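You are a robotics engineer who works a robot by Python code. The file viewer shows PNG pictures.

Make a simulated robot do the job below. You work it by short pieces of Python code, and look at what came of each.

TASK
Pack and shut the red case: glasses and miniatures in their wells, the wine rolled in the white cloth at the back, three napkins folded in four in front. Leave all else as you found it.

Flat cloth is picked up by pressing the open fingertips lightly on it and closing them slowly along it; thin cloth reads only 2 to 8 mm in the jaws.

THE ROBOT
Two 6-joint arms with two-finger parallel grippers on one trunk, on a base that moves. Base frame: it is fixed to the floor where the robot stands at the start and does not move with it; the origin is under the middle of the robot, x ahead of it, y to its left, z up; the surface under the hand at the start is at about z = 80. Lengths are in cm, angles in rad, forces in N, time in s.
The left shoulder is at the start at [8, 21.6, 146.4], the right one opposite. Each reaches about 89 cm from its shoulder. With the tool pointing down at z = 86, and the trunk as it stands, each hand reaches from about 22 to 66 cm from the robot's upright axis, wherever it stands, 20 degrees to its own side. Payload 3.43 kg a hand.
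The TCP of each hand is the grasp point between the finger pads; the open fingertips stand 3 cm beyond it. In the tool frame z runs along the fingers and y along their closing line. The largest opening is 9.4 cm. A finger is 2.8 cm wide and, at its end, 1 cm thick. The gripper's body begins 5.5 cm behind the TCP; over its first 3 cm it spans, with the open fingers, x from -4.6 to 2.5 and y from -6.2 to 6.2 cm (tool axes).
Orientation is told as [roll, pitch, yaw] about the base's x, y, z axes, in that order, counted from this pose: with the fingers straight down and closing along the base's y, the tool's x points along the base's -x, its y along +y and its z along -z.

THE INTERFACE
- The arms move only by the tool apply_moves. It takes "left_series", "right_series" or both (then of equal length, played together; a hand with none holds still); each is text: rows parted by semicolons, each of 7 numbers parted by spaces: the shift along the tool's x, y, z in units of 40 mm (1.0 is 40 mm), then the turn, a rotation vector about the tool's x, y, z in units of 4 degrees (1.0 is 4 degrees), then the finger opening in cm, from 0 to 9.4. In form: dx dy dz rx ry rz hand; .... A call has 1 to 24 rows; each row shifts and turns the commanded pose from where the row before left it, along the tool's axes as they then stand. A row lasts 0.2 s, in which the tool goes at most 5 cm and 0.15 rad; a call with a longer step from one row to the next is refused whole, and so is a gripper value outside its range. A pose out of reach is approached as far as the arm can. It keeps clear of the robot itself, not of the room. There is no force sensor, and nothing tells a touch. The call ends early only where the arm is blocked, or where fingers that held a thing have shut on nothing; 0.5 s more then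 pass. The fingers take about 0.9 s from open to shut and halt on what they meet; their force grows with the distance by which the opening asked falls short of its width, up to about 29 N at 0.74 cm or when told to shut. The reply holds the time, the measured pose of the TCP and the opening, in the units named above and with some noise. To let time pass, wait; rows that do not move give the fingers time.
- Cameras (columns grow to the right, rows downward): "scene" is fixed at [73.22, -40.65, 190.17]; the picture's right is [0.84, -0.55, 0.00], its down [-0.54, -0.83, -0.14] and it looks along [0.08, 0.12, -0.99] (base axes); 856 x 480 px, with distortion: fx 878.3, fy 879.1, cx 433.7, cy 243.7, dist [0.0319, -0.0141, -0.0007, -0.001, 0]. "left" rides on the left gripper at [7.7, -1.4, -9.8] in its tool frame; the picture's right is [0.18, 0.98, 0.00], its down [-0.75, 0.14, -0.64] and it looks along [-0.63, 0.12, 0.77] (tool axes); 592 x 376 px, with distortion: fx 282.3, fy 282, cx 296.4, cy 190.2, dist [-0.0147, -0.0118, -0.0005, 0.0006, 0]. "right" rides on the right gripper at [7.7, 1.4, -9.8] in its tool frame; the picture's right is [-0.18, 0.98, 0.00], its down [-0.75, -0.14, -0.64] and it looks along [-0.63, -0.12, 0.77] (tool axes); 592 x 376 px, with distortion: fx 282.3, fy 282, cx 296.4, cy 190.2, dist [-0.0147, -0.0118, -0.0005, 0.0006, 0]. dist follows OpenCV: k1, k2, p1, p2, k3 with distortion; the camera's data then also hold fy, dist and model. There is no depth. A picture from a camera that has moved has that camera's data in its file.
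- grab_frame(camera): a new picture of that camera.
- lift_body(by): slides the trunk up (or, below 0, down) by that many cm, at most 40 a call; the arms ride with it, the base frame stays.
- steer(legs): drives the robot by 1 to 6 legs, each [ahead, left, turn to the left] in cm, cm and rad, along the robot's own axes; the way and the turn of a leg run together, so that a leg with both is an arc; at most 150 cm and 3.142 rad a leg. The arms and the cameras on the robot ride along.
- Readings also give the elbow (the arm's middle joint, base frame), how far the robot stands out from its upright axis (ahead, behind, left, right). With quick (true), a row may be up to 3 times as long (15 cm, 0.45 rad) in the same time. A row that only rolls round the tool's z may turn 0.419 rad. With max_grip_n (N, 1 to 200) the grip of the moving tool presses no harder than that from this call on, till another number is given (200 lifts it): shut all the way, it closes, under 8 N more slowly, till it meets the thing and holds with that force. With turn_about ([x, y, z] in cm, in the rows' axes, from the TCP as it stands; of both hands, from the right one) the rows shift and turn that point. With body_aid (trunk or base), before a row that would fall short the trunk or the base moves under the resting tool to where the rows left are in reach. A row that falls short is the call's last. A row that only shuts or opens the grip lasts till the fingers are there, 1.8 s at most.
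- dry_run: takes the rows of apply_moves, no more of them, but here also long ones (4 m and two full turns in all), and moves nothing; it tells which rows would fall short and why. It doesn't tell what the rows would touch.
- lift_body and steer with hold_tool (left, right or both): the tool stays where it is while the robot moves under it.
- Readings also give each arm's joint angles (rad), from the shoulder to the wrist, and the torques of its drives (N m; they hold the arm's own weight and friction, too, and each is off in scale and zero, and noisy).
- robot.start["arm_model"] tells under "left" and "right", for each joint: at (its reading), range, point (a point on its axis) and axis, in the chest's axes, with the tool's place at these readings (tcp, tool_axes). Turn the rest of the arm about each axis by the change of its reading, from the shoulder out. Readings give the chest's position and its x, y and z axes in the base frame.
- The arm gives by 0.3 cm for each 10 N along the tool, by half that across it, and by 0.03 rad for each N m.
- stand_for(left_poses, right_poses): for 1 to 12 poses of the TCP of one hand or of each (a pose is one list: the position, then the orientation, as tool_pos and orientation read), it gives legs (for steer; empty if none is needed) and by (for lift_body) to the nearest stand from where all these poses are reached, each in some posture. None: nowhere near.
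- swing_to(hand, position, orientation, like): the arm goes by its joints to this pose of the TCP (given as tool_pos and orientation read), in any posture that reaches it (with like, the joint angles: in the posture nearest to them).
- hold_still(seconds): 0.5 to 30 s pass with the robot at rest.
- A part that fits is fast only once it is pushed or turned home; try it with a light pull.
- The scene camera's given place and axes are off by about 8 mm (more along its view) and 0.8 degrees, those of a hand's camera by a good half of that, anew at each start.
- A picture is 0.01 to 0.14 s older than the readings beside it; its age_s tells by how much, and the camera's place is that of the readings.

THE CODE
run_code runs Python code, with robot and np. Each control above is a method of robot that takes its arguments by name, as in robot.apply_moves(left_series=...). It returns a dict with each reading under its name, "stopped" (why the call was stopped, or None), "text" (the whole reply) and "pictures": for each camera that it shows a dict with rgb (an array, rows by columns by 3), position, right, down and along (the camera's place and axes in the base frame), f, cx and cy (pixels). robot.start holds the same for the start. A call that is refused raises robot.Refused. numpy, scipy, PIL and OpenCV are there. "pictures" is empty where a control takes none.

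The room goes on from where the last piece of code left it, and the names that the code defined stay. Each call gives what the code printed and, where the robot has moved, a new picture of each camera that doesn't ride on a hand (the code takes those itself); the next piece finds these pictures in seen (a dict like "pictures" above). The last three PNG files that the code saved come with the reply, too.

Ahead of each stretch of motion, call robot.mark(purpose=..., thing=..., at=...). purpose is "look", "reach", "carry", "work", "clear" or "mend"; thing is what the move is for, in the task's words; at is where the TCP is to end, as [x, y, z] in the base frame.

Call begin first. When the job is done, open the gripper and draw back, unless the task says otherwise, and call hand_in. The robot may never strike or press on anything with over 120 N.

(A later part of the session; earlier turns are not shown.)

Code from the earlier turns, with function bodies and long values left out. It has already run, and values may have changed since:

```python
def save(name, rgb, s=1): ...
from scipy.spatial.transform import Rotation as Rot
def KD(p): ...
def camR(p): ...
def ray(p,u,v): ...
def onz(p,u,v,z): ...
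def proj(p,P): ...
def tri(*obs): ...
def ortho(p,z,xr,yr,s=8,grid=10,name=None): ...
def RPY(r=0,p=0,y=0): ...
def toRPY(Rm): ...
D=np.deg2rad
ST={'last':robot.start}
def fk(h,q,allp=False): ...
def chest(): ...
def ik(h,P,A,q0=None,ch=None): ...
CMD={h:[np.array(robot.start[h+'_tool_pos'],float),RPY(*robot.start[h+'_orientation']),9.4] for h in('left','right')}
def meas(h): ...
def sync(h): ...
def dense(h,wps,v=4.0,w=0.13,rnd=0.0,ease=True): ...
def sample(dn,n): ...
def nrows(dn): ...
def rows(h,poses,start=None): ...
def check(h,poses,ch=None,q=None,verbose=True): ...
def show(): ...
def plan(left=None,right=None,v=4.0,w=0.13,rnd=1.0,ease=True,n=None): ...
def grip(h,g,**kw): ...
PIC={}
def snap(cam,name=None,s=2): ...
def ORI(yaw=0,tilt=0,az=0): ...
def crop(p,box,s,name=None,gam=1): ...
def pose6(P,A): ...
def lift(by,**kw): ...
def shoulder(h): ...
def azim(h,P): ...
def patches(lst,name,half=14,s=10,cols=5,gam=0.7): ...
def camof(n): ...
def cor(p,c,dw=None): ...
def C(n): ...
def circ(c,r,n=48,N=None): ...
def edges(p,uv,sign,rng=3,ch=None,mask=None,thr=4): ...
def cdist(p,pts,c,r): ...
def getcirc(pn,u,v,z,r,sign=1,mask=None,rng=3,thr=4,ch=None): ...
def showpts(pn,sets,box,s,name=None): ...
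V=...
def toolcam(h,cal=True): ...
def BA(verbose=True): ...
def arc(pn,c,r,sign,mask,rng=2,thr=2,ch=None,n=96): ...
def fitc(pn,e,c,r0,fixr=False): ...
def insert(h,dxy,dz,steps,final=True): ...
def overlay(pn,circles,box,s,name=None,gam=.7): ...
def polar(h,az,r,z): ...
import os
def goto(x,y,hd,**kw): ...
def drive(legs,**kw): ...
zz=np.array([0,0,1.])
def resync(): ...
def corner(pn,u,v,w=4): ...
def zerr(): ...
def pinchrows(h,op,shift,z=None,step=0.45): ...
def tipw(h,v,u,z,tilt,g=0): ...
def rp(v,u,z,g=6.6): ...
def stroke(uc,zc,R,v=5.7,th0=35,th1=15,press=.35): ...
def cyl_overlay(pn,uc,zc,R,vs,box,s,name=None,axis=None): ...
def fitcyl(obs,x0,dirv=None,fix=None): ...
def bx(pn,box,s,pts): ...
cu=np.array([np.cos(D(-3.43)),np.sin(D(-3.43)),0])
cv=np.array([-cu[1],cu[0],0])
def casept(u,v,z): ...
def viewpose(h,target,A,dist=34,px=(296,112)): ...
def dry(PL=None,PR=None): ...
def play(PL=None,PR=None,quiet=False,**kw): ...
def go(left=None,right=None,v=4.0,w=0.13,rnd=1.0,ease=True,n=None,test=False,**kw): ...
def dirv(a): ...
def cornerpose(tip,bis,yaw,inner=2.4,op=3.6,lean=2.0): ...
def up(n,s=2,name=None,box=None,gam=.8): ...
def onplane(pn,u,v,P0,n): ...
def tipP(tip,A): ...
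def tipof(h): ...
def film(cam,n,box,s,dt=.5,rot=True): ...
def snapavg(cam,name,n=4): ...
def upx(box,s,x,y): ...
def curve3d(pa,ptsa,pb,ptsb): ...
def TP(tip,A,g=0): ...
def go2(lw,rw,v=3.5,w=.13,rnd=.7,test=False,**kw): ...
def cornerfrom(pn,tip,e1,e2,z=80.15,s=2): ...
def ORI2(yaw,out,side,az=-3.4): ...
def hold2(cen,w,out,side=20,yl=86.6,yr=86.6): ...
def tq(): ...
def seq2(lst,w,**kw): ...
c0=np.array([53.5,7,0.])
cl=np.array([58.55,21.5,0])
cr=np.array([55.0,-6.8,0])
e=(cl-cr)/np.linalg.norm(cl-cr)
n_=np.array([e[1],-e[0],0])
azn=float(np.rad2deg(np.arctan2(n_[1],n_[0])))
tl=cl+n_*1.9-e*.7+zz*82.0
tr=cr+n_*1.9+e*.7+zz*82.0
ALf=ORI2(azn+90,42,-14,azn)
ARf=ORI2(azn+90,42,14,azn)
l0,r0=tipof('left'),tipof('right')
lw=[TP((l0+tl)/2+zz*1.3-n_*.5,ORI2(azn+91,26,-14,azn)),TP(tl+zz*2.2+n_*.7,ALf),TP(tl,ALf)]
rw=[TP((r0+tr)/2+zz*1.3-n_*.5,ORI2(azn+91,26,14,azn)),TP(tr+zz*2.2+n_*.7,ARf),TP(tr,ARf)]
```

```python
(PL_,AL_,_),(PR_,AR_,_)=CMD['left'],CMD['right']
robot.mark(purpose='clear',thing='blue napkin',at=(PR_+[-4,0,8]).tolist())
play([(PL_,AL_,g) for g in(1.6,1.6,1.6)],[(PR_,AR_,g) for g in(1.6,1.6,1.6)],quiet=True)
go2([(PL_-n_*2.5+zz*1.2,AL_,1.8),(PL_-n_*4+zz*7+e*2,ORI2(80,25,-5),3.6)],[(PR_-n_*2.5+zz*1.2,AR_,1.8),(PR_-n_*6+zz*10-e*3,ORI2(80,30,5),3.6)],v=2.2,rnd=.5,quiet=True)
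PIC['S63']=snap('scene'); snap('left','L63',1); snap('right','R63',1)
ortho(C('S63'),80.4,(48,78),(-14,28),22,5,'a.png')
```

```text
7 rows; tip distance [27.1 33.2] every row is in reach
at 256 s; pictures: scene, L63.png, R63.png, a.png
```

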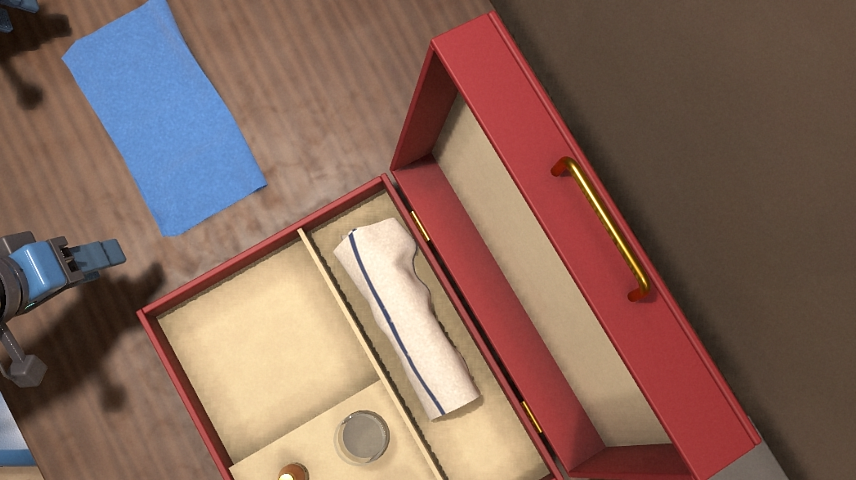

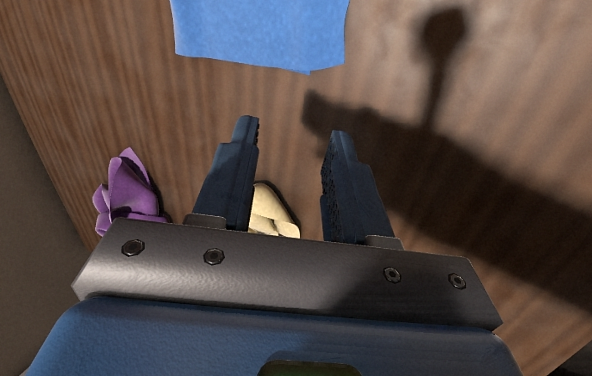

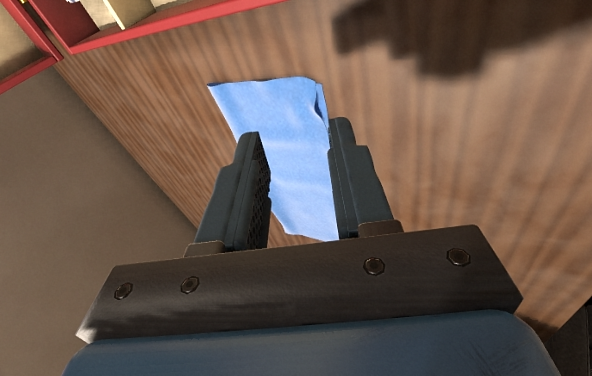

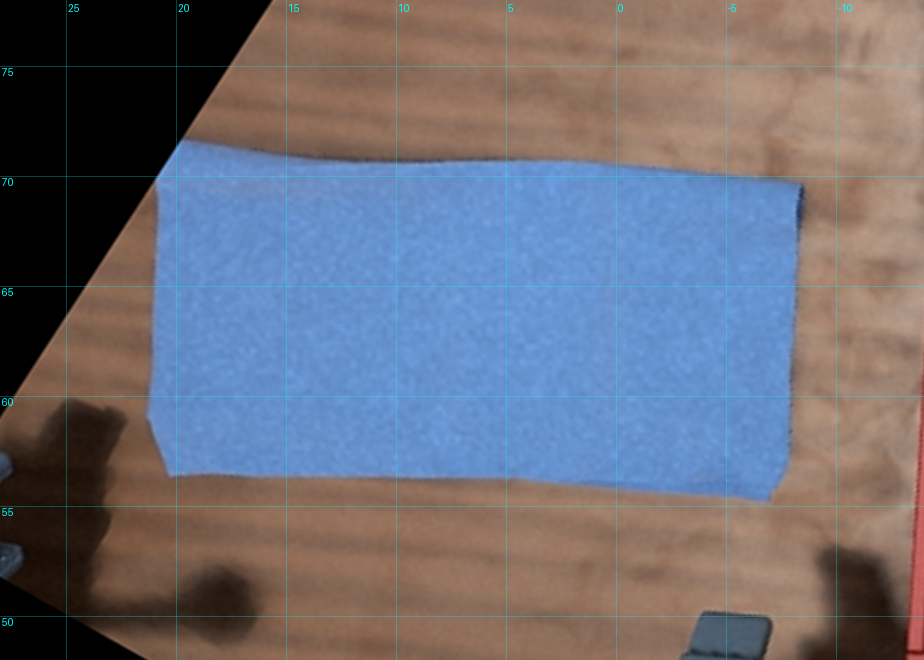

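```python
snapavg('right','R63',5); snapavg('left','L63',5); snapavg('scene','S63',5)
def enh(I,lo=1,hi=99.5):
    a=np.array(I).astype(float); g=a[...,0]*.5+a[...,1]*.5; m=a[...,2]>a[...,0]+15
    l,h=np.percentile(g[m],[lo,hi]); return (np.clip((g-l)/(h-l),0,1)*255).astype(np.uint8)
I=crop(PIC['R63'],(260,65,345,150),9); J=crop(PIC['L63'],(275,0,360,85),9)
save('a.png',np.hstack([np.array(I),np.array(J)]))
save('b.png',enh(ortho(C('S63'),80.4,(52,75),(-11,24),30,0)))
```

```text
at 256 s; pictures: a.png, b.png
```

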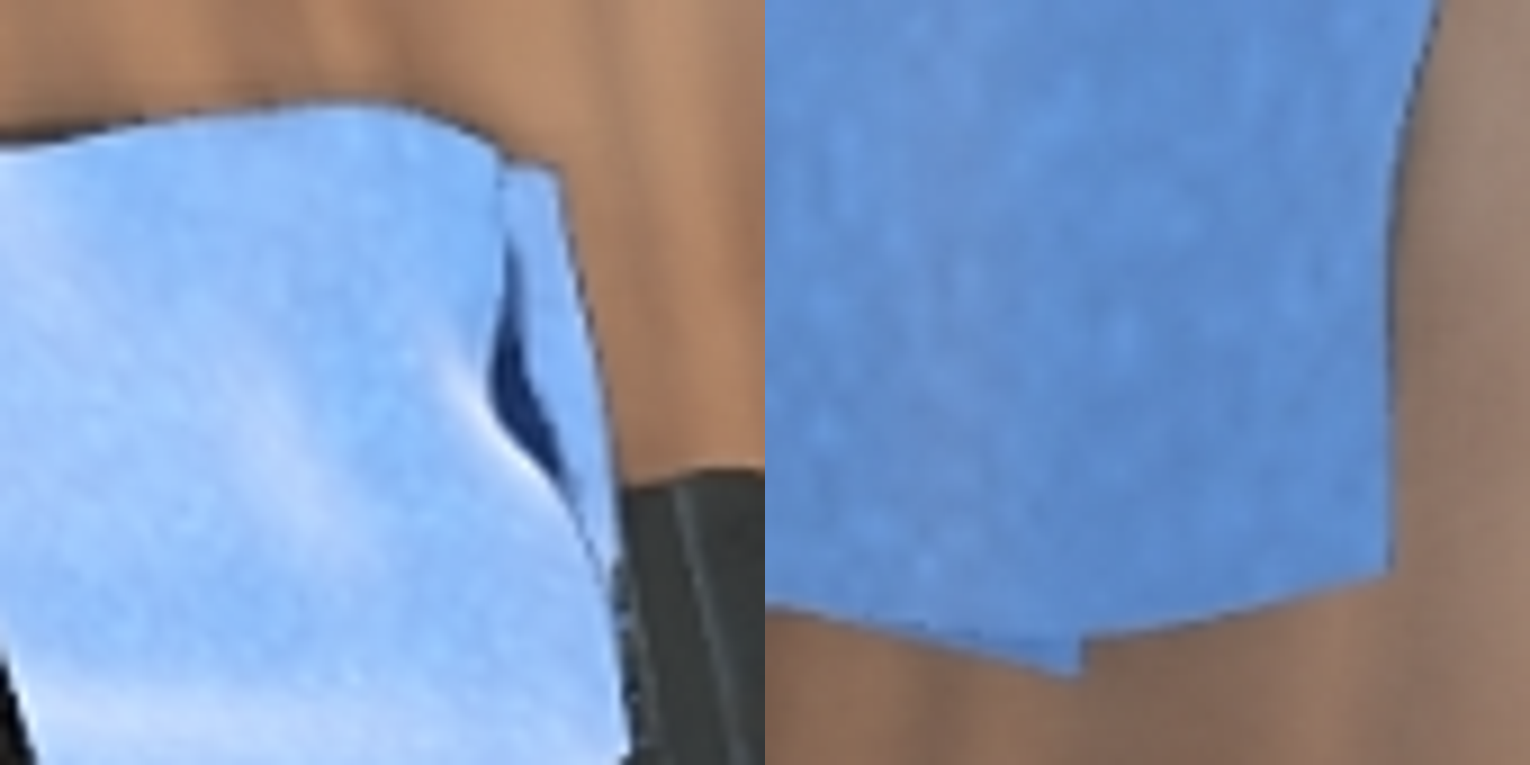

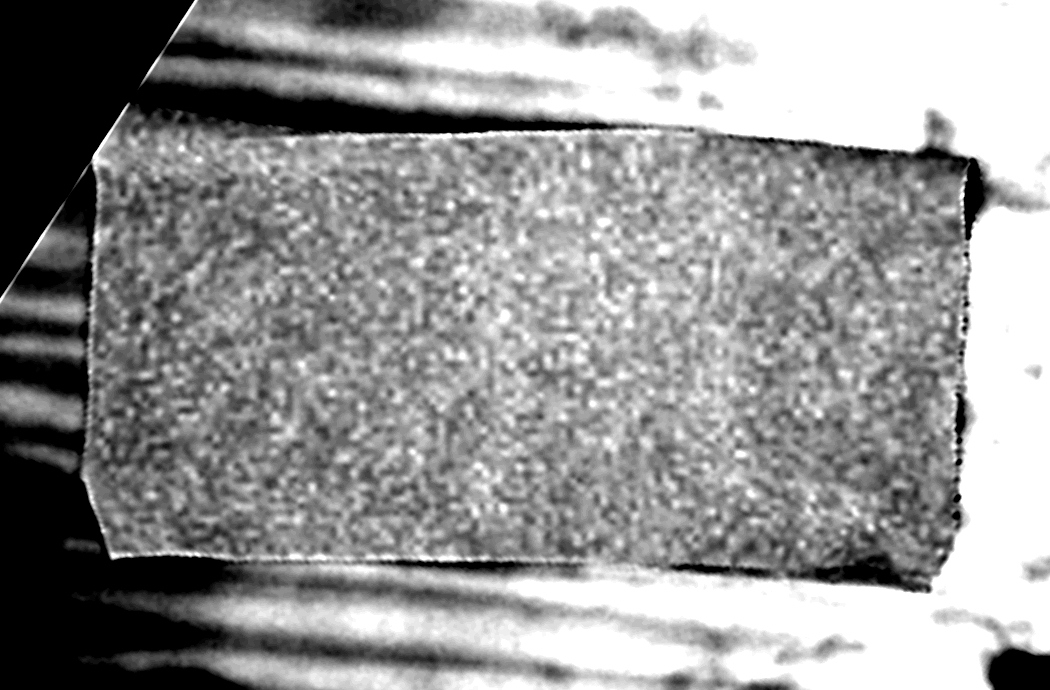

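```python
robot.mark(purpose='reach',thing='blue napkin',at=[68.3,-7.3,83])
goto(10.5,-3,-4.4)
cF,AF=cornerpose([69.45,-8.35],131,-139)
lw=[((58,4,97),ORI(10,12,-20),3.6),((64,-3,99),ORI(-65,5,-25),3.6),(cF+zz*99.5,AF,3.6)]
rw=[((48,-22,99),ORI(40,22,10),3.6),((47,-19,102),ORI(-5,16,10),3.6),((47,-16,103),ORI(-40,12,10),3.6)]
go2(lw,rw,w=.147,quiet=True)
lift(-11)
snap('left','L64',2); snap('right','R64',1); PIC['S64']=snap('scene')
```

```text
left [54.81  9.26 91.2 ] [-25.4   1.7  78.7] g 3.72 err [-0.26  0.25  0.  ] 0.0 q [-0.18, -0.239, 0.0, 1.869, 0.0, -1.187, 1.635]
right [ 48.56 -23.89  94.32] [-29.4  -7.1  83.3] g 3.44 err [-0.26  0.25  0.  ] 0.0 q [-0.063, -0.398, 0.0, 2.059, 0.065, -1.138, -1.443]
t 257.4 base [10.77, -2.78, -0.073] chest [10.61, -2.43, 147.63] stopped None
28 rows; tip distance [22.5 32.9] every row is in reach
left [68.87 -8.1  88.57] [  -2.2    0.  -139.1] g 3.72 err [0. 0. 0.] 0.0 q [-0.421, 0.616, 0.0, 1.066, -0.014, -1.717, -1.932]
right [ 46.79 -16.07  92.05] [  9.4  -7.4 -40.7] g 3.44 err [0. 0. 0.] 0.0 q [-0.38, -0.18, 0.0, 2.244, -0.023, -1.857, 0.997]
t 265.6 base [10.77, -2.83, -0.073] chest [10.62, -2.88, 136.64] stopped None
at 266 s; pictures: scene, L64.png, R64.png
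```

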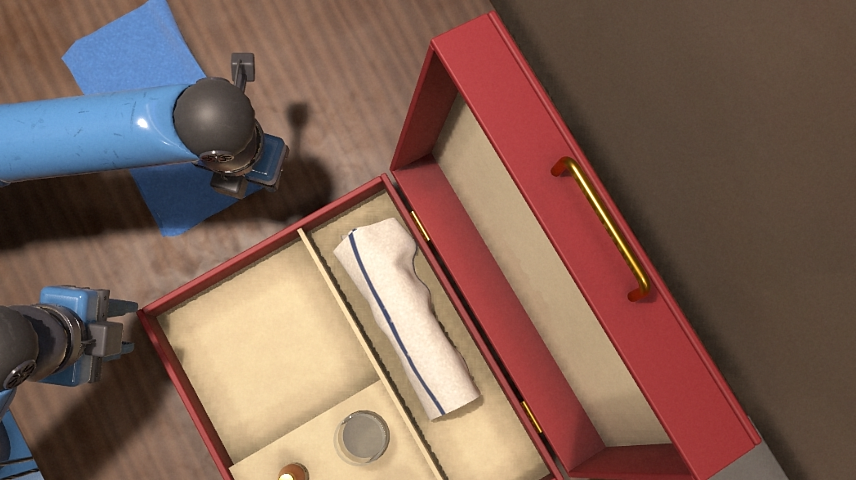

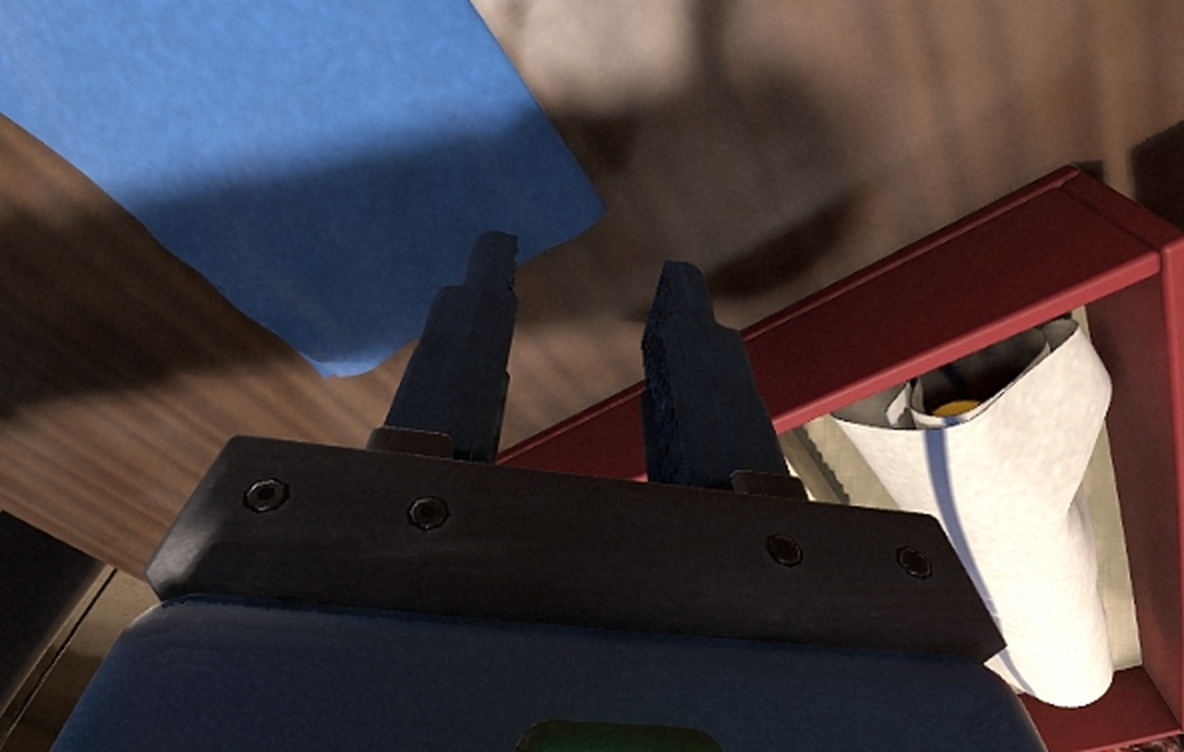

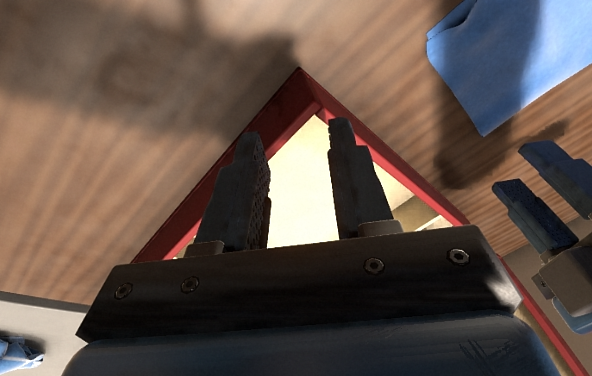

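```python
print(tri((C('L64'),303,105),(C('R64'),483,137)), onz(C('R64'),298,67,79.85), V['xy_FL'])
tipF,bis=cornerfrom('L64',(607,210),(520,80),(440,320),z=80.4)
cF,AF=cornerpose(tipF,bis,bis+90,inner=2.7,op=4.0)
def pinch(h,c,A,bis,op,z=82.8,shift=.6):
    kw=lambda w:{h:w}
    go(**kw([(c+zz*max(84.6,min(86,CMD[h][0][2]-1)),A,op),(c+zz*83.7,A,op)]),v=2.6,rnd=.3,quiet=True)
    go(**kw([(c+zz*z,A,op)]),v=.5,rnd=0,quiet=True); print('contact',zerr())
    snap(h,h[0].upper()+'pa',1); os.remove(h[0].upper()+'pa.png')
    rws=pinchrows(h,op,dirv(bis)*shift,z-.05)
    play(rws if h=='left' else None,rws if h=='right' else None,quiet=True); print('grip',meas(h)[2])
def pair(h,name='a.png',box=(200,50,420,240),s=3):
    n=h[0].upper(); snap(h,n+'pb',1); os.remove(n+'pb.png')
    save(name,np.hstack([np.array(crop(PIC[k],box,s,gam=.6)) for k in(n+'pa',n+'pb')]))
pinch('left',cF,AF,bis,4.0)
t=tipof('left')
robot.mark(purpose='work',thing='blue napkin',at=(t+[1,1,5]).tolist())
go(left=[TP(t+[-.2,0,1.6],ORI(-165,24,-125))],w=.12,quiet=False)
pair('left'); snap('right','R65',2)
```

```text
(array([69.26535618, -8.29576055, 80.25366333]), [0.01, 0.01]) [ 48.57846748 -14.48071846  79.85      ] [ 48.62093347 -14.37238323]
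tip [69.33 -8.23 80.4 ] edges 85 176 bis 131
contact ([0.3, -0.03], [16.77, 4.73])
grip 0.16
left [69.07 -6.32 84.48] [  16.1  -18.2 -167.6] g 0.16 err [ 0.02  0.03 -0.02] 0.002 q [-0.239, 0.663, 0.0, 0.798, 0.401, -1.588, -2.583]
right [ 46.73 -16.06  91.94] [  9.4  -7.4 -40.7] g 3.44 err [-0.06  0.01 -0.11] 0.0 q [-0.382, -0.182, 0.0, 2.243, -0.023, -1.854, 0.998]
t 272.8 base [10.77, -2.83, -0.073] chest [10.63, -2.89, 136.63] stopped None
at 273 s; pictures: scene, a.png, R65.png
```

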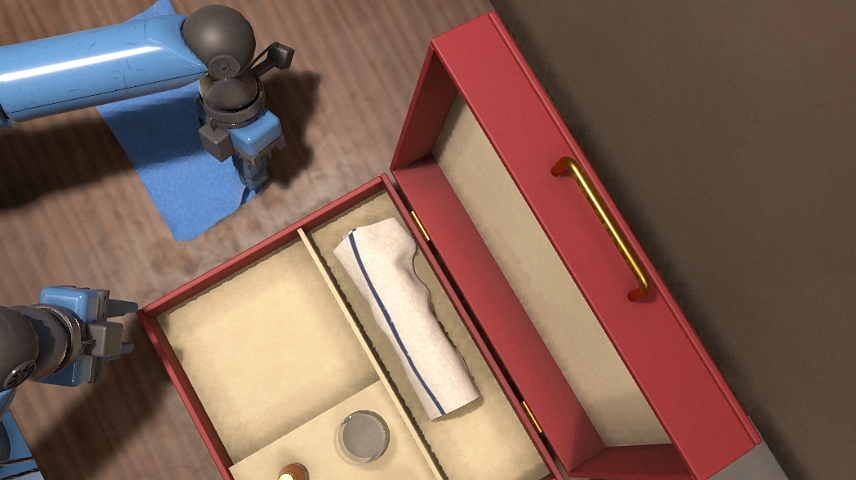

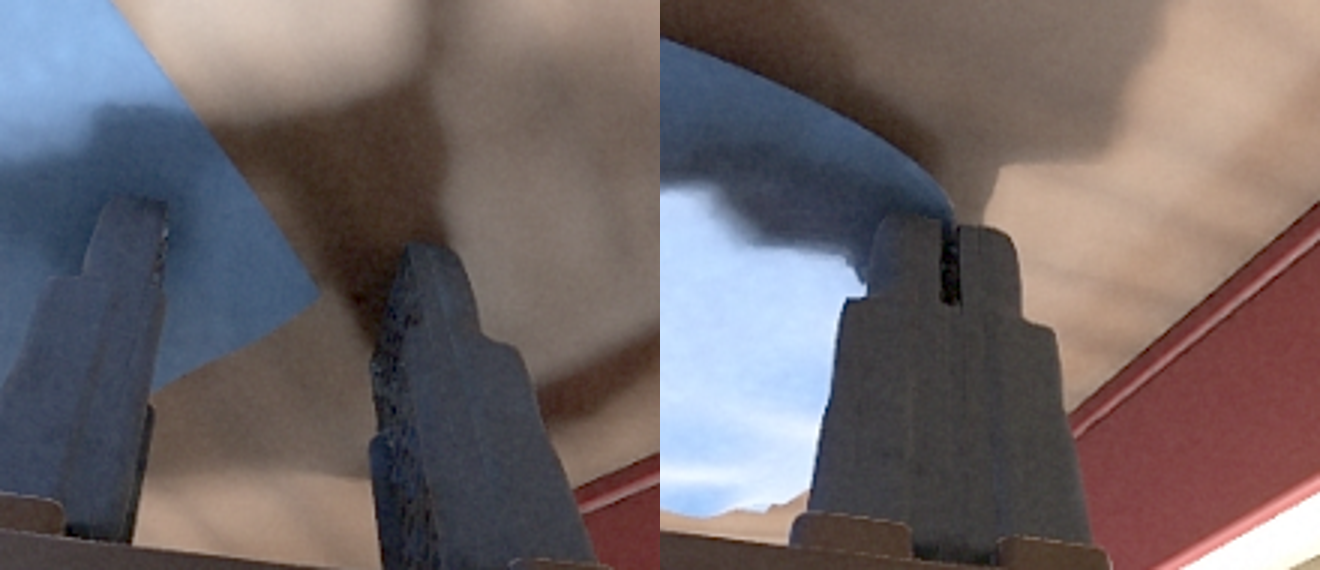

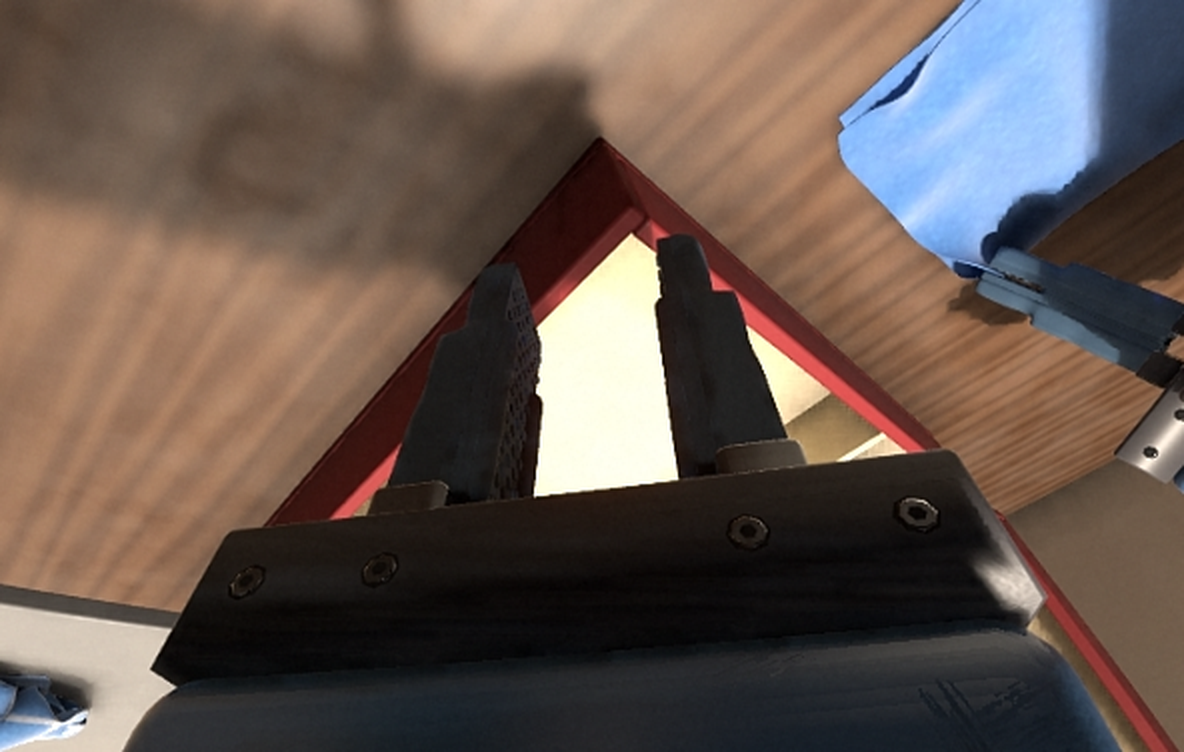

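```python
tipN,bis=cornerfrom('R65',(838,122),(930,35),(900,228),z=80.2)
print(onz(C('R65'),419,71,80.3))
bis=46; cN,AN=cornerpose(tipN+[0,-.2,0],bis,bis-90,inner=2.7,op=4.0)
robot.mark(purpose='reach',thing='blue napkin',at=(cN+zz*82.8).tolist())
go(right=[(cN+[-2,-1.5,90],AN,4.0),(cN+zz*86.5,AN,4.0)],v=3.2,rnd=.6)
snap('right','R66',2)
```

```text
tip [55.86 -8.32 80.2 ] edges 88 -7 bis 41
[56.54289054 -8.77651245 80.3       ]
left [69.06 -6.31 84.44] [  16.   -18.3 -167.5] g 0.16 err [ 0.01  0.04 -0.06] 0.003 q [-0.239, 0.663, 0.0, 0.798, 0.401, -1.588, -2.581]
right [56.28 -8.08 86.37] [  1.8  -0.2 -44. ] g 4.04 err [ 0.01  0.01 -0.13] 0.005 q [-0.478, 0.194, 0.0, 1.653, 0.009, -1.817, 1.173]
t 274.5 base [10.76, -2.83, -0.073] chest [10.64, -2.89, 136.63] stopped None
at 275 s; pictures: scene, R66.png
```

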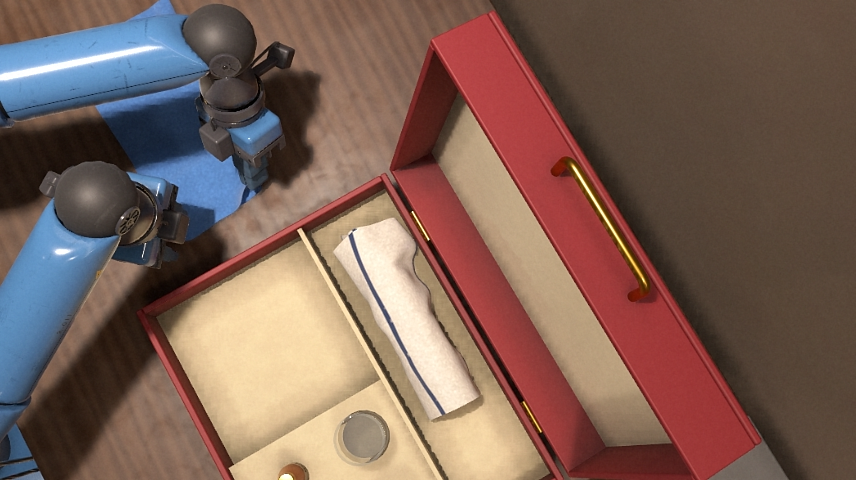

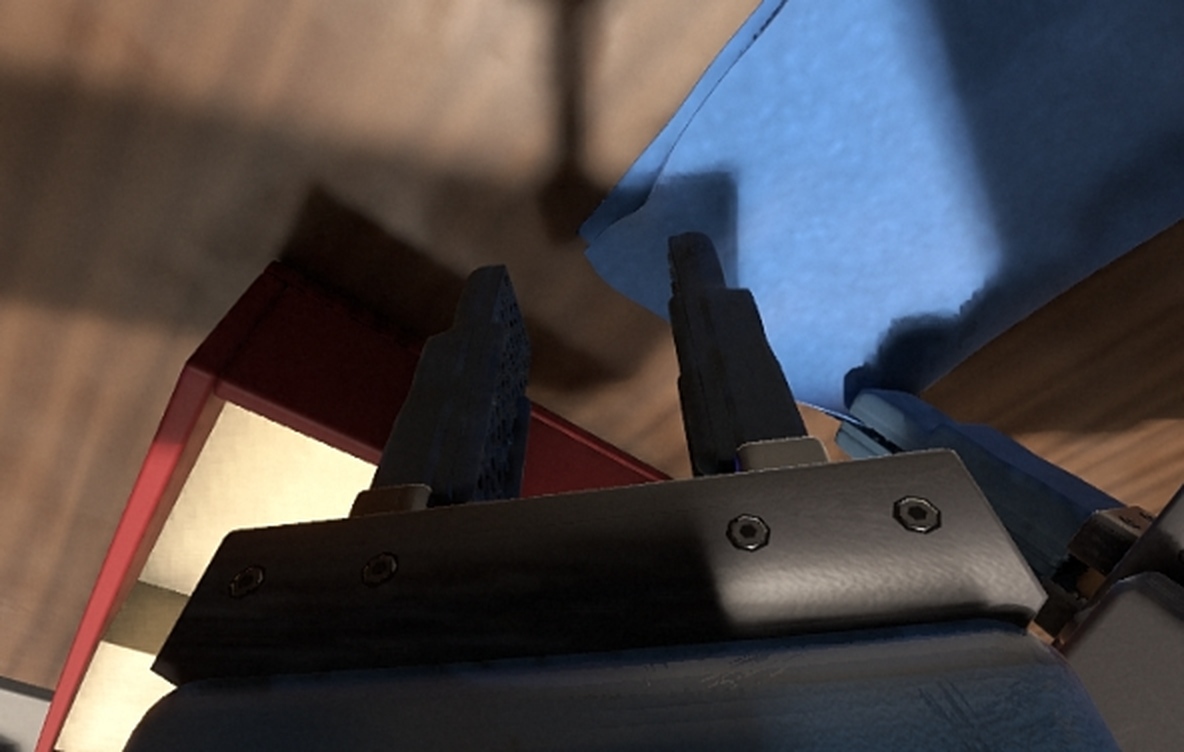

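```python
tipN,_=cornerfrom('R66',(583,243),(660,130),(660,315),z=80.2)
cN,AN=cornerpose(tipN,46,-44,inner=2.8,op=4.1)
pinch('right',cN,AN,46,4.1)
tR=tipof('right'); tL=tipof('left'); print(tR,tL,np.linalg.norm(tR-tL))
robot.mark(purpose='carry',thing='blue napkin',at=[52,-31,85])
go2([TP(tL+[0,1,3.5],ORI(-175,22,-150))],[TP(tR+[0,1,5],ORI(-20,14,-5))],v=1.8,w=.11)
pair('right'); snap('left','L67',1)
```

```text
tip [56.22 -8.18 80.2 ] edges 93 -11 bis 41
contact ([-0.01, 0.31], [21.69, 8.72])
grip 0.18
[57.1881256  -7.20960948 80.16268308] [68.26888969 -7.32206896 81.77060187] 11.197382852748682
6 rows; tip distance [11.1 11.3] every row is in reach
left [69.23 -5.73 88.04] [  10.   -19.7 -176.7] g 0.16 err [-0.01  0.03 -0.01] 0.006 q [-0.265, 0.754, 0.0, 0.756, 0.298, -1.751, -2.693]
right [56.41 -6.14 87.98] [  3.6 -13.5 -20.4] g 0.16 err [-0.06  0.01 -0.09] 0.001 q [-0.586, 0.127, 0.0, 1.772, -0.138, -1.695, 0.827]
t 282.1 base [10.57, -2.92, -0.079] chest [10.66, -2.89, 136.62] stopped None
at 282 s; pictures: scene, a.png, L67.png
```

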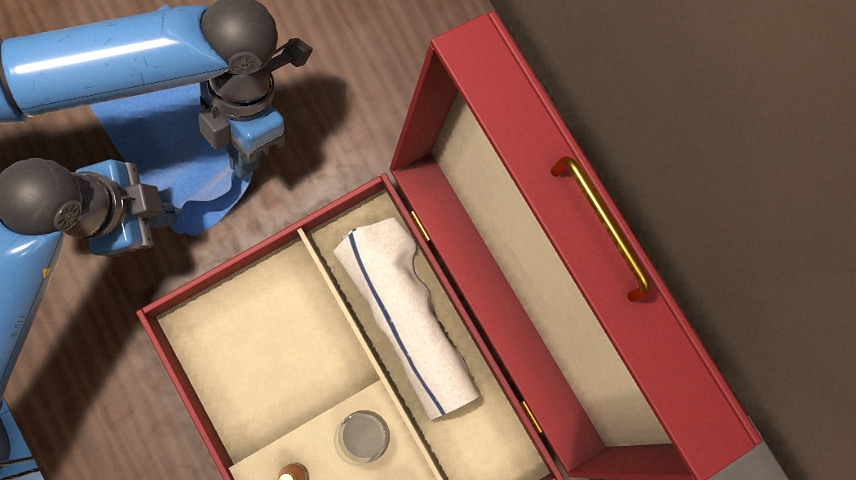

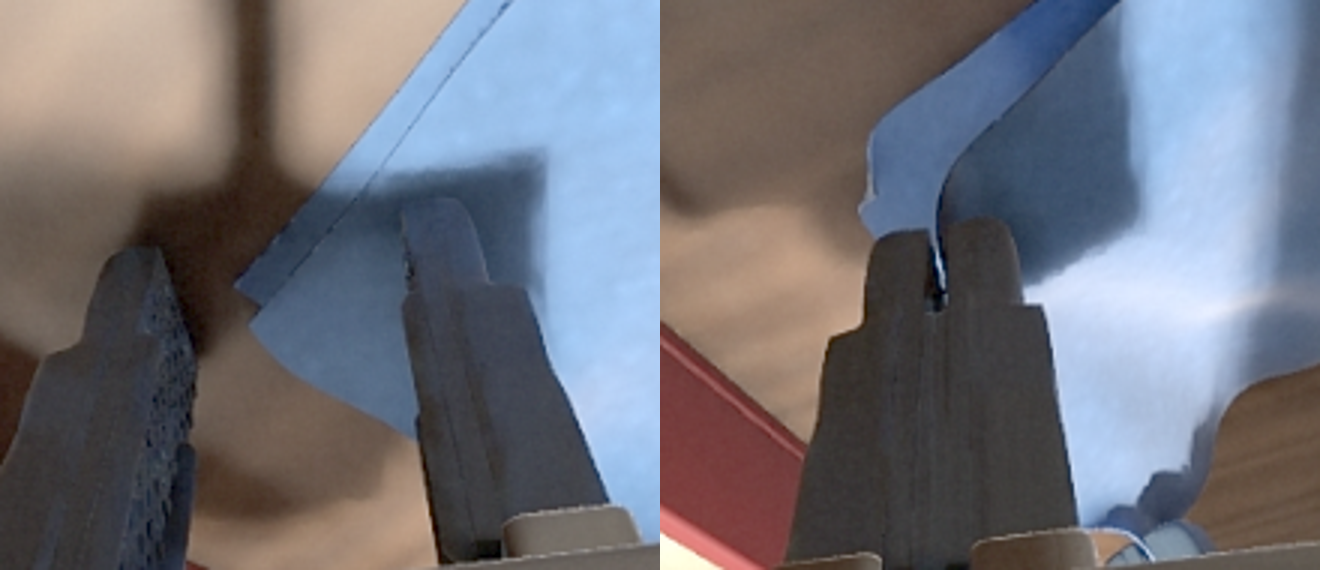

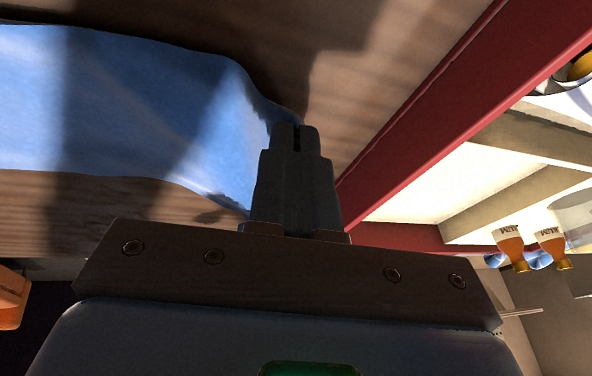

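```python
snapavg('right','R68'); snapavg('scene','S68')
crop(PIC['R68'],(220,20,380,170),6,'a.png',gam=.6); crop(PIC['S68'],(150,160,270,250),8,'b.png',gam=.7)
```

```text
at 282 s; pictures: a.png, b.png
```

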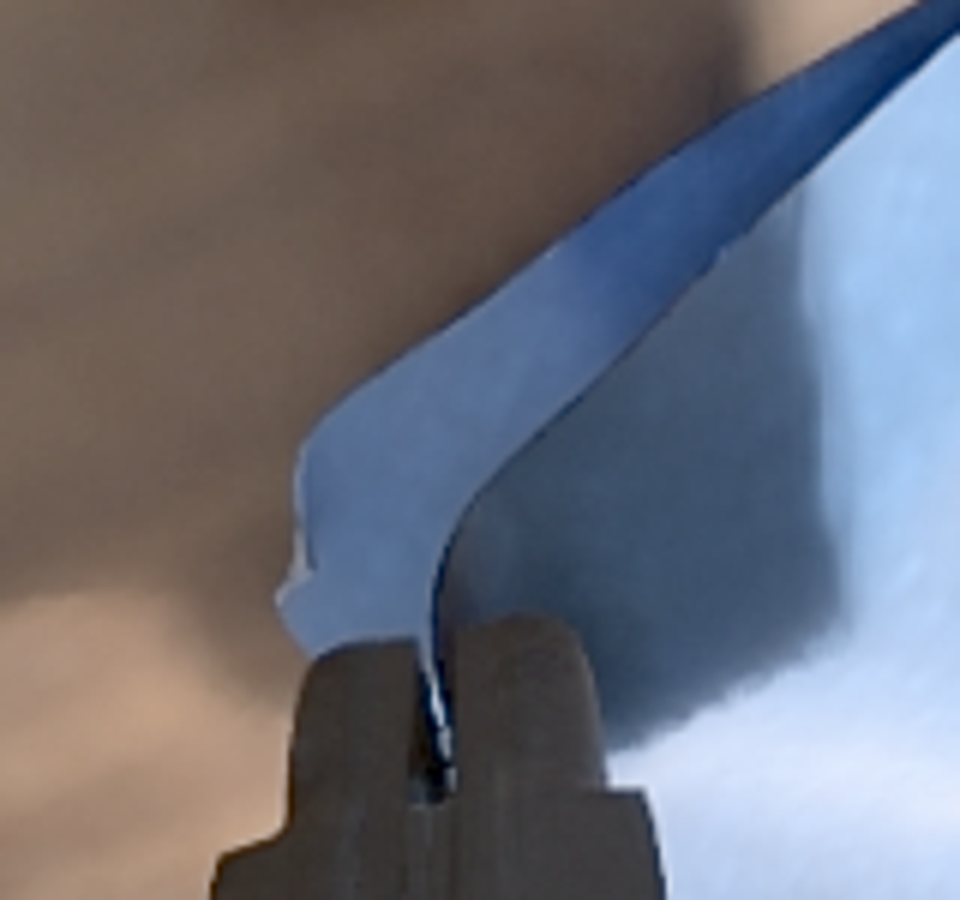

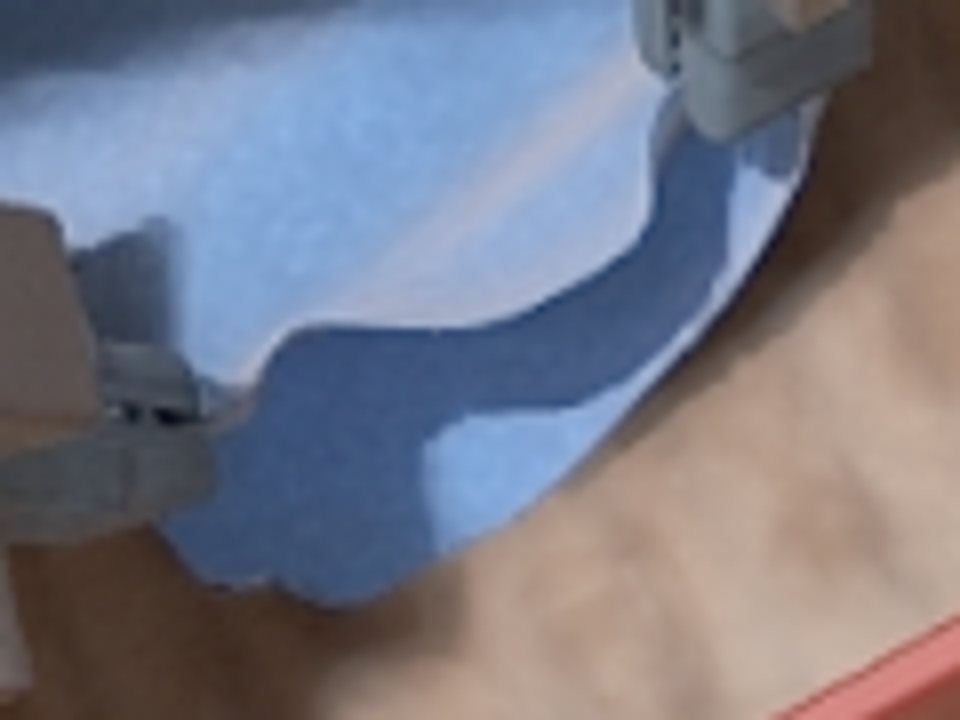

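```python
X,e=tri((C('R68'),269.3,112),(C('S68'),180.7,232.3)); print(X,e, onz(C('R68'),269.3,112,80.3))
b=dirv(48); X=onz(C('R68'),269.3,112,80.3); inner=np.r_[X[:2],0]+b*3.3; A=ORI(-42,2.5,48)
robot.mark(purpose='mend',thing='blue napkin',at=(inner+zz*83).tolist())
PL_,AL_,_=CMD['left']
go2([(PL_-zz*2,AL_,0)],[TP(inner+zz*80.9,A)],v=1.6,w=.11,quiet=True)
P=CMD['right'][0]; op=4.2
play(None,[(P-b*g/2,A,g) for g in(1.2,2.4,3.4,op,op)],quiet=True)
P=CMD['right'][0]
go(right=[(np.r_[P[:2],82.8],A,op)],v=.5,rnd=0,quiet=True); print(zerr())
snap('right','Rpa',3)
```

```text
[57.37716704 -7.8304488  80.60324433] [0.04, 0.04] [57.54115169 -7.98002876 80.3       ]
6 rows; tip distance [ 8.9 10.8] every row is in reach
([0.01, 0.38], [21.57, 11.07])
at 286 s; pictures: scene, Rpa.png
```

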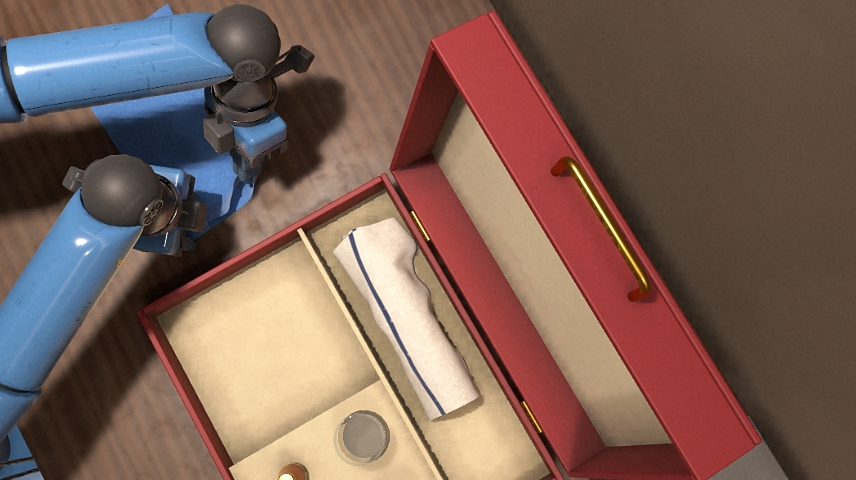

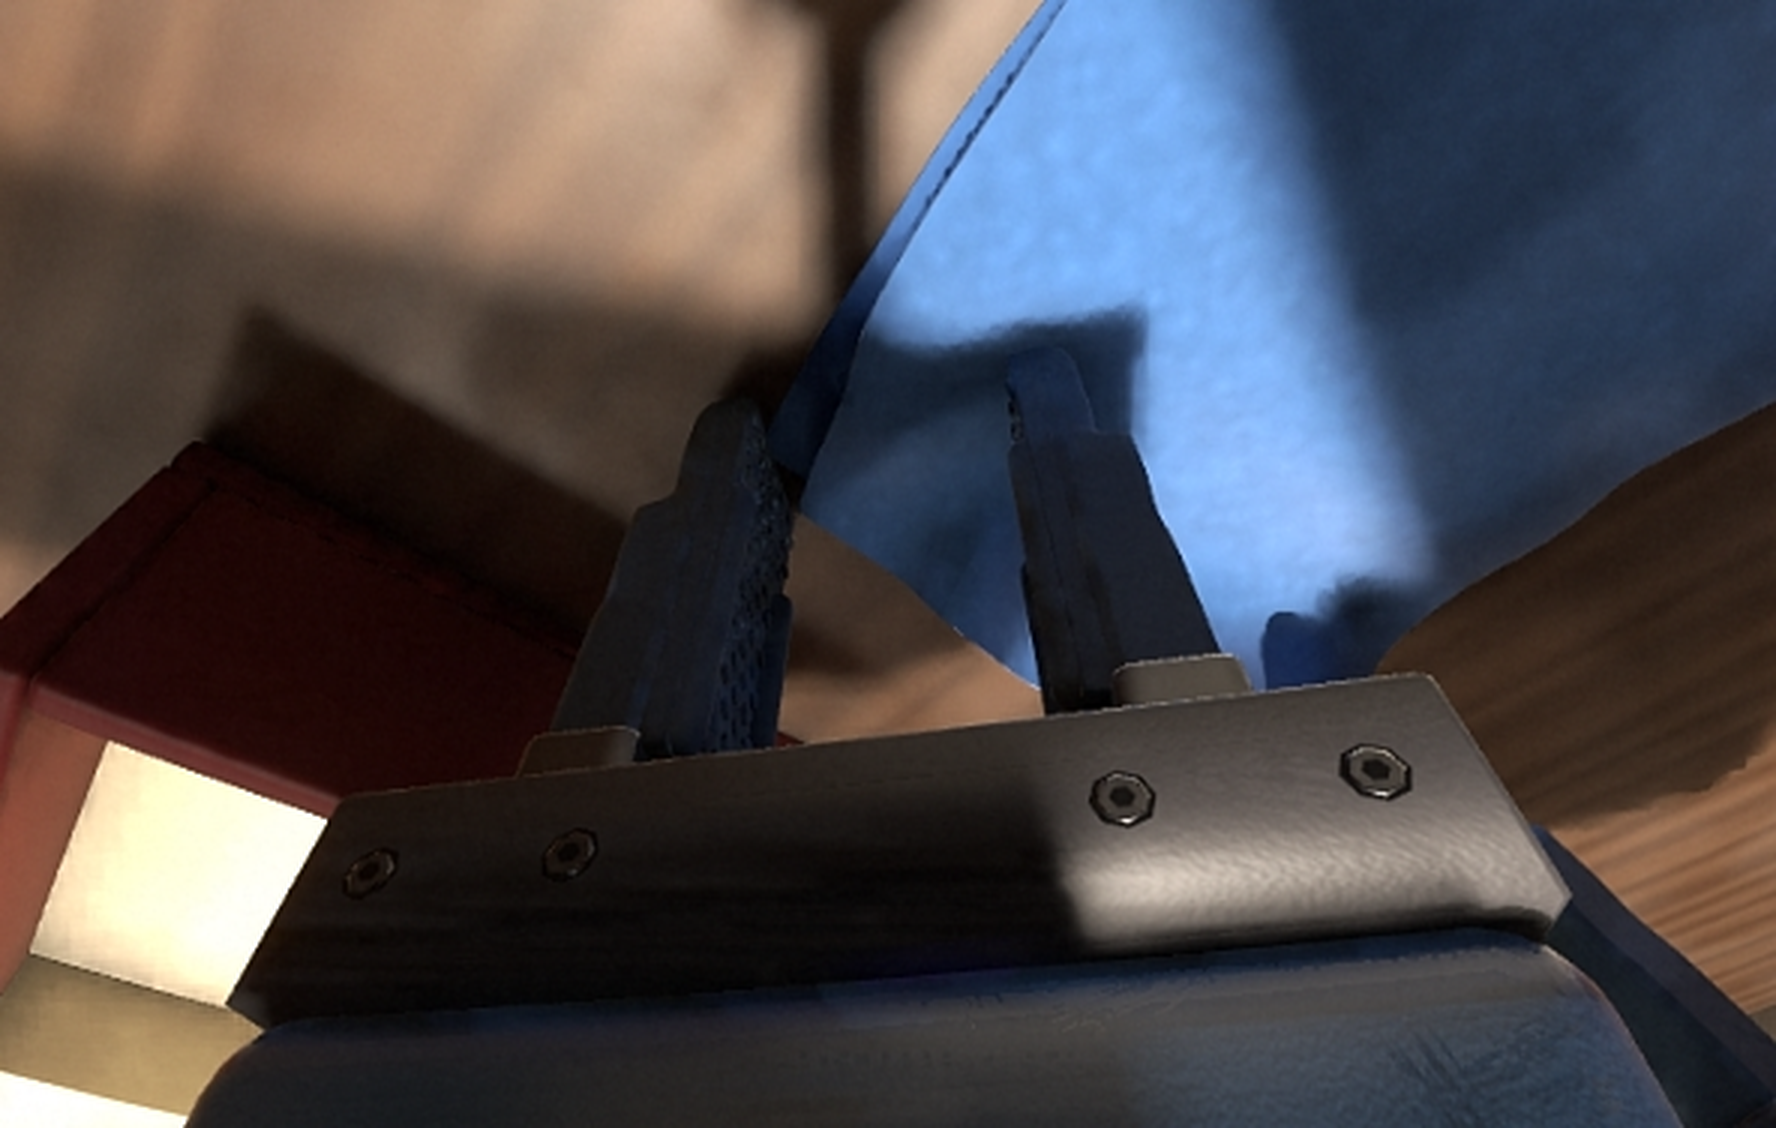

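```python
play(None,pinchrows('right',op,b*1.9,82.75),quiet=True); print(meas('right')[2])
tR=tipof('right'); tL=tipof('left')
robot.mark(purpose='carry',thing='blue napkin',at=[52,-31,85])
go2([TP(tL+[.5,1,3.5],ORI(-175,22,-150))],[TP(np.r_[tR[:2]+[-1,1],tL[2]+3.5],ORI(-20,16,-5))],v=1.8,w=.11)
pair('right')
```

```text
0.36
6 rows; tip distance [ 9.4 10.2] every row is in reach
left [69.63 -4.76 89.5 ] [  10.   -19.7 -176.6] g 0.16 err [-0.02  0.02 -0.07] 0.007 q [-0.248, 0.745, 0.0, 0.819, 0.298, -1.808, -2.693]
right [57.6  -4.71 89.5 ] [  4.  -15.6 -20.3] g 0.32 err [-0.12 -0.04 -0.17] 0.006 q [-0.614, 0.168, 0.0, 1.765, -0.168, -1.7, 0.841]
t 290.4 base [10.57, -2.92, -0.079] chest [10.68, -2.88, 136.63] stopped None
at 290 s; pictures: scene, a.png
```

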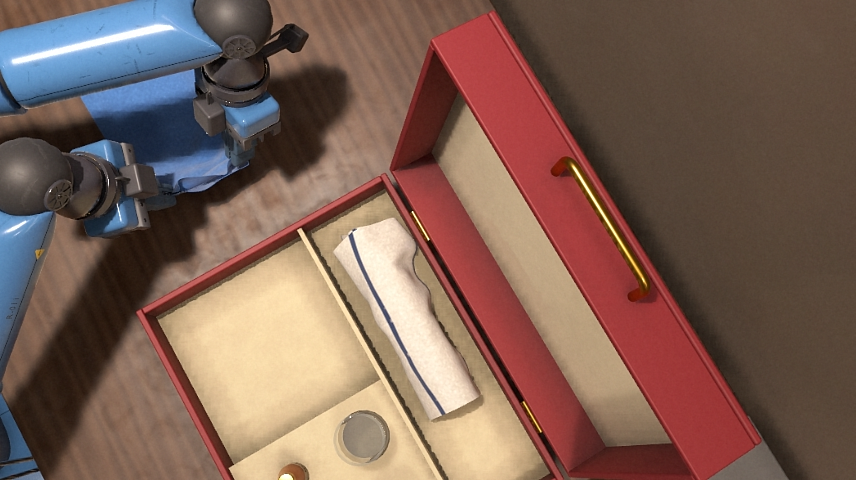

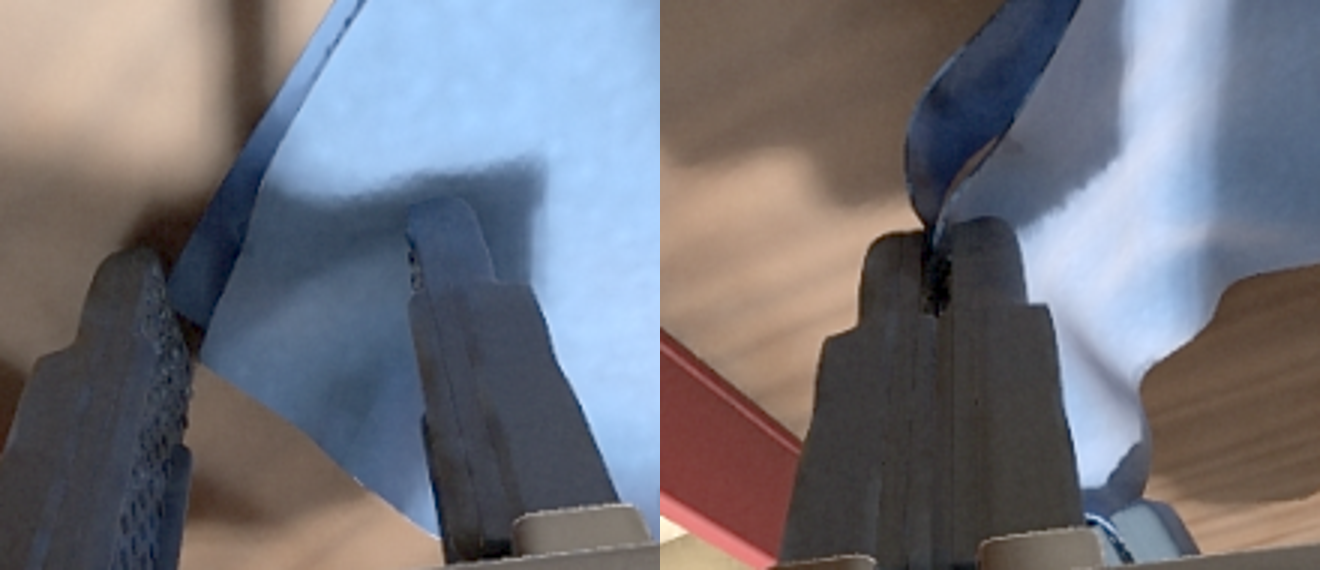

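```python
lift(11)
def hold3(cen,w,rot,out,side):
    """hands side by side, their line turned by rot from the case's left-right line"""
    e=dirv(86.6+rot); cen=np.array(cen,float); res=[]
    for s,yaw in((1,-93.4),(-1,86.6)):
        A=Rot.from_rotvec(-D(out)*cv).as_matrix()@Rot.from_rotvec(-s*D(side)*dirv(-3.4+rot)).as_matrix()@ORI(yaw+rot)
        res.append(TP(cen+s*e*w/2,A))
    return res
def seq3(lst): 
    r=[hold3(*a) for a in lst]; return [a[0] for a in r],[a[1] for a in r]
lw,rw=seq3([((62,-4,106),10.6,-55,16,20),((58,-8,113),10.8,-25,26,20),(casept(3,-11.1,113),11,0,28,18)])
robot.mark(purpose='carry',thing='blue napkin',at=rw[-1][0].tolist())
go2(lw,rw,v=3.0,test=True)
```

```text
left [ 69.7   -4.8  100.45] [  10.   -19.7 -176.7] g 0.16 err [0. 0. 0.] 0.0 q [-0.248, 0.749, 0.0, 0.81, 0.297, -1.803, -2.695]
right [ 57.62  -4.67 100.46] [  4.  -15.6 -20.4] g 0.32 err [0. 0. 0.] 0.0 q [-0.614, 0.168, 0.0, 1.761, -0.168, -1.7, 0.843]
t 292.2 base [10.57, -2.92, -0.079] chest [10.68, -2.89, 147.63] stopped None
20 rows; tip distance [ 9.9 11. ] left hand would fall short: row 8 (row 8: joint 5 at its end (1 is at the shoulder); short by 1.3 cm and 0.052 rad; the last pose is in reach with the trunk moved by -5.0 cm; with body_aid the robot looks for a place from which the rows are in reach)
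right hand would fall short: row 20 (row 20: joint 5 at its end (1 is at the shoulder); short by 1.2 cm and 0.035 rad; no clear posture reaches the last pose from here; it does with the base -10.0 cm ahead and 0.0 to the left; it does with the tool turned by [0.017, -0.244, -0.07] rad about the base axes; with body_aid the robot looks for a place from which the rows are in reach)
at 292 s; pictures: scene
```

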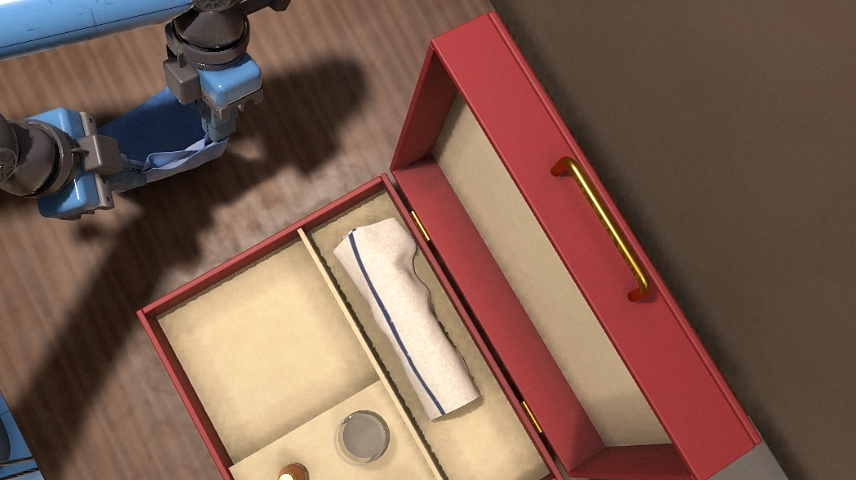

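```python
lw,rw=seq3([((62,-4,105),10.6,-55,22,20),((58,-8,113),10.8,-25,32,20),(casept(3,-11.1,113),11,0,35,17)])
if go2(lw,rw,v=3.0,test=True):
    go2(lw,rw,v=3.0)
    ST['last']=robot.hold_still(seconds=0.8)
    snap('left','L69',1); snap('right','R69',1); PIC['S69']=snap('scene')
```

```text
20 rows; tip distance [ 9.9 11. ] every row is in reach
20 rows; tip distance [ 9.9 11. ] every row is in reach
left [ 49.6  -19.21 115.35] [  36.2  -13.5 -103.4] g 0.16 err [-0.09 -0.04  0.  ] 0.006 q [-0.953, 0.176, 0.0, 2.142, -0.297, -1.702, -0.833]
right [ 48.84 -31.93 115.34] [-36.3 -14.2  96.5] g 0.32 err [-0.09 -0.03 -0.01] 0.007 q [0.471, -0.131, 0.0, 2.499, 0.581, -1.894, -1.827]
t 297.2 base [10.57, -2.92, -0.079] chest [10.63, -2.85, 147.64] stopped None
at 298 s; pictures: scene, L69.png, R69.png
```

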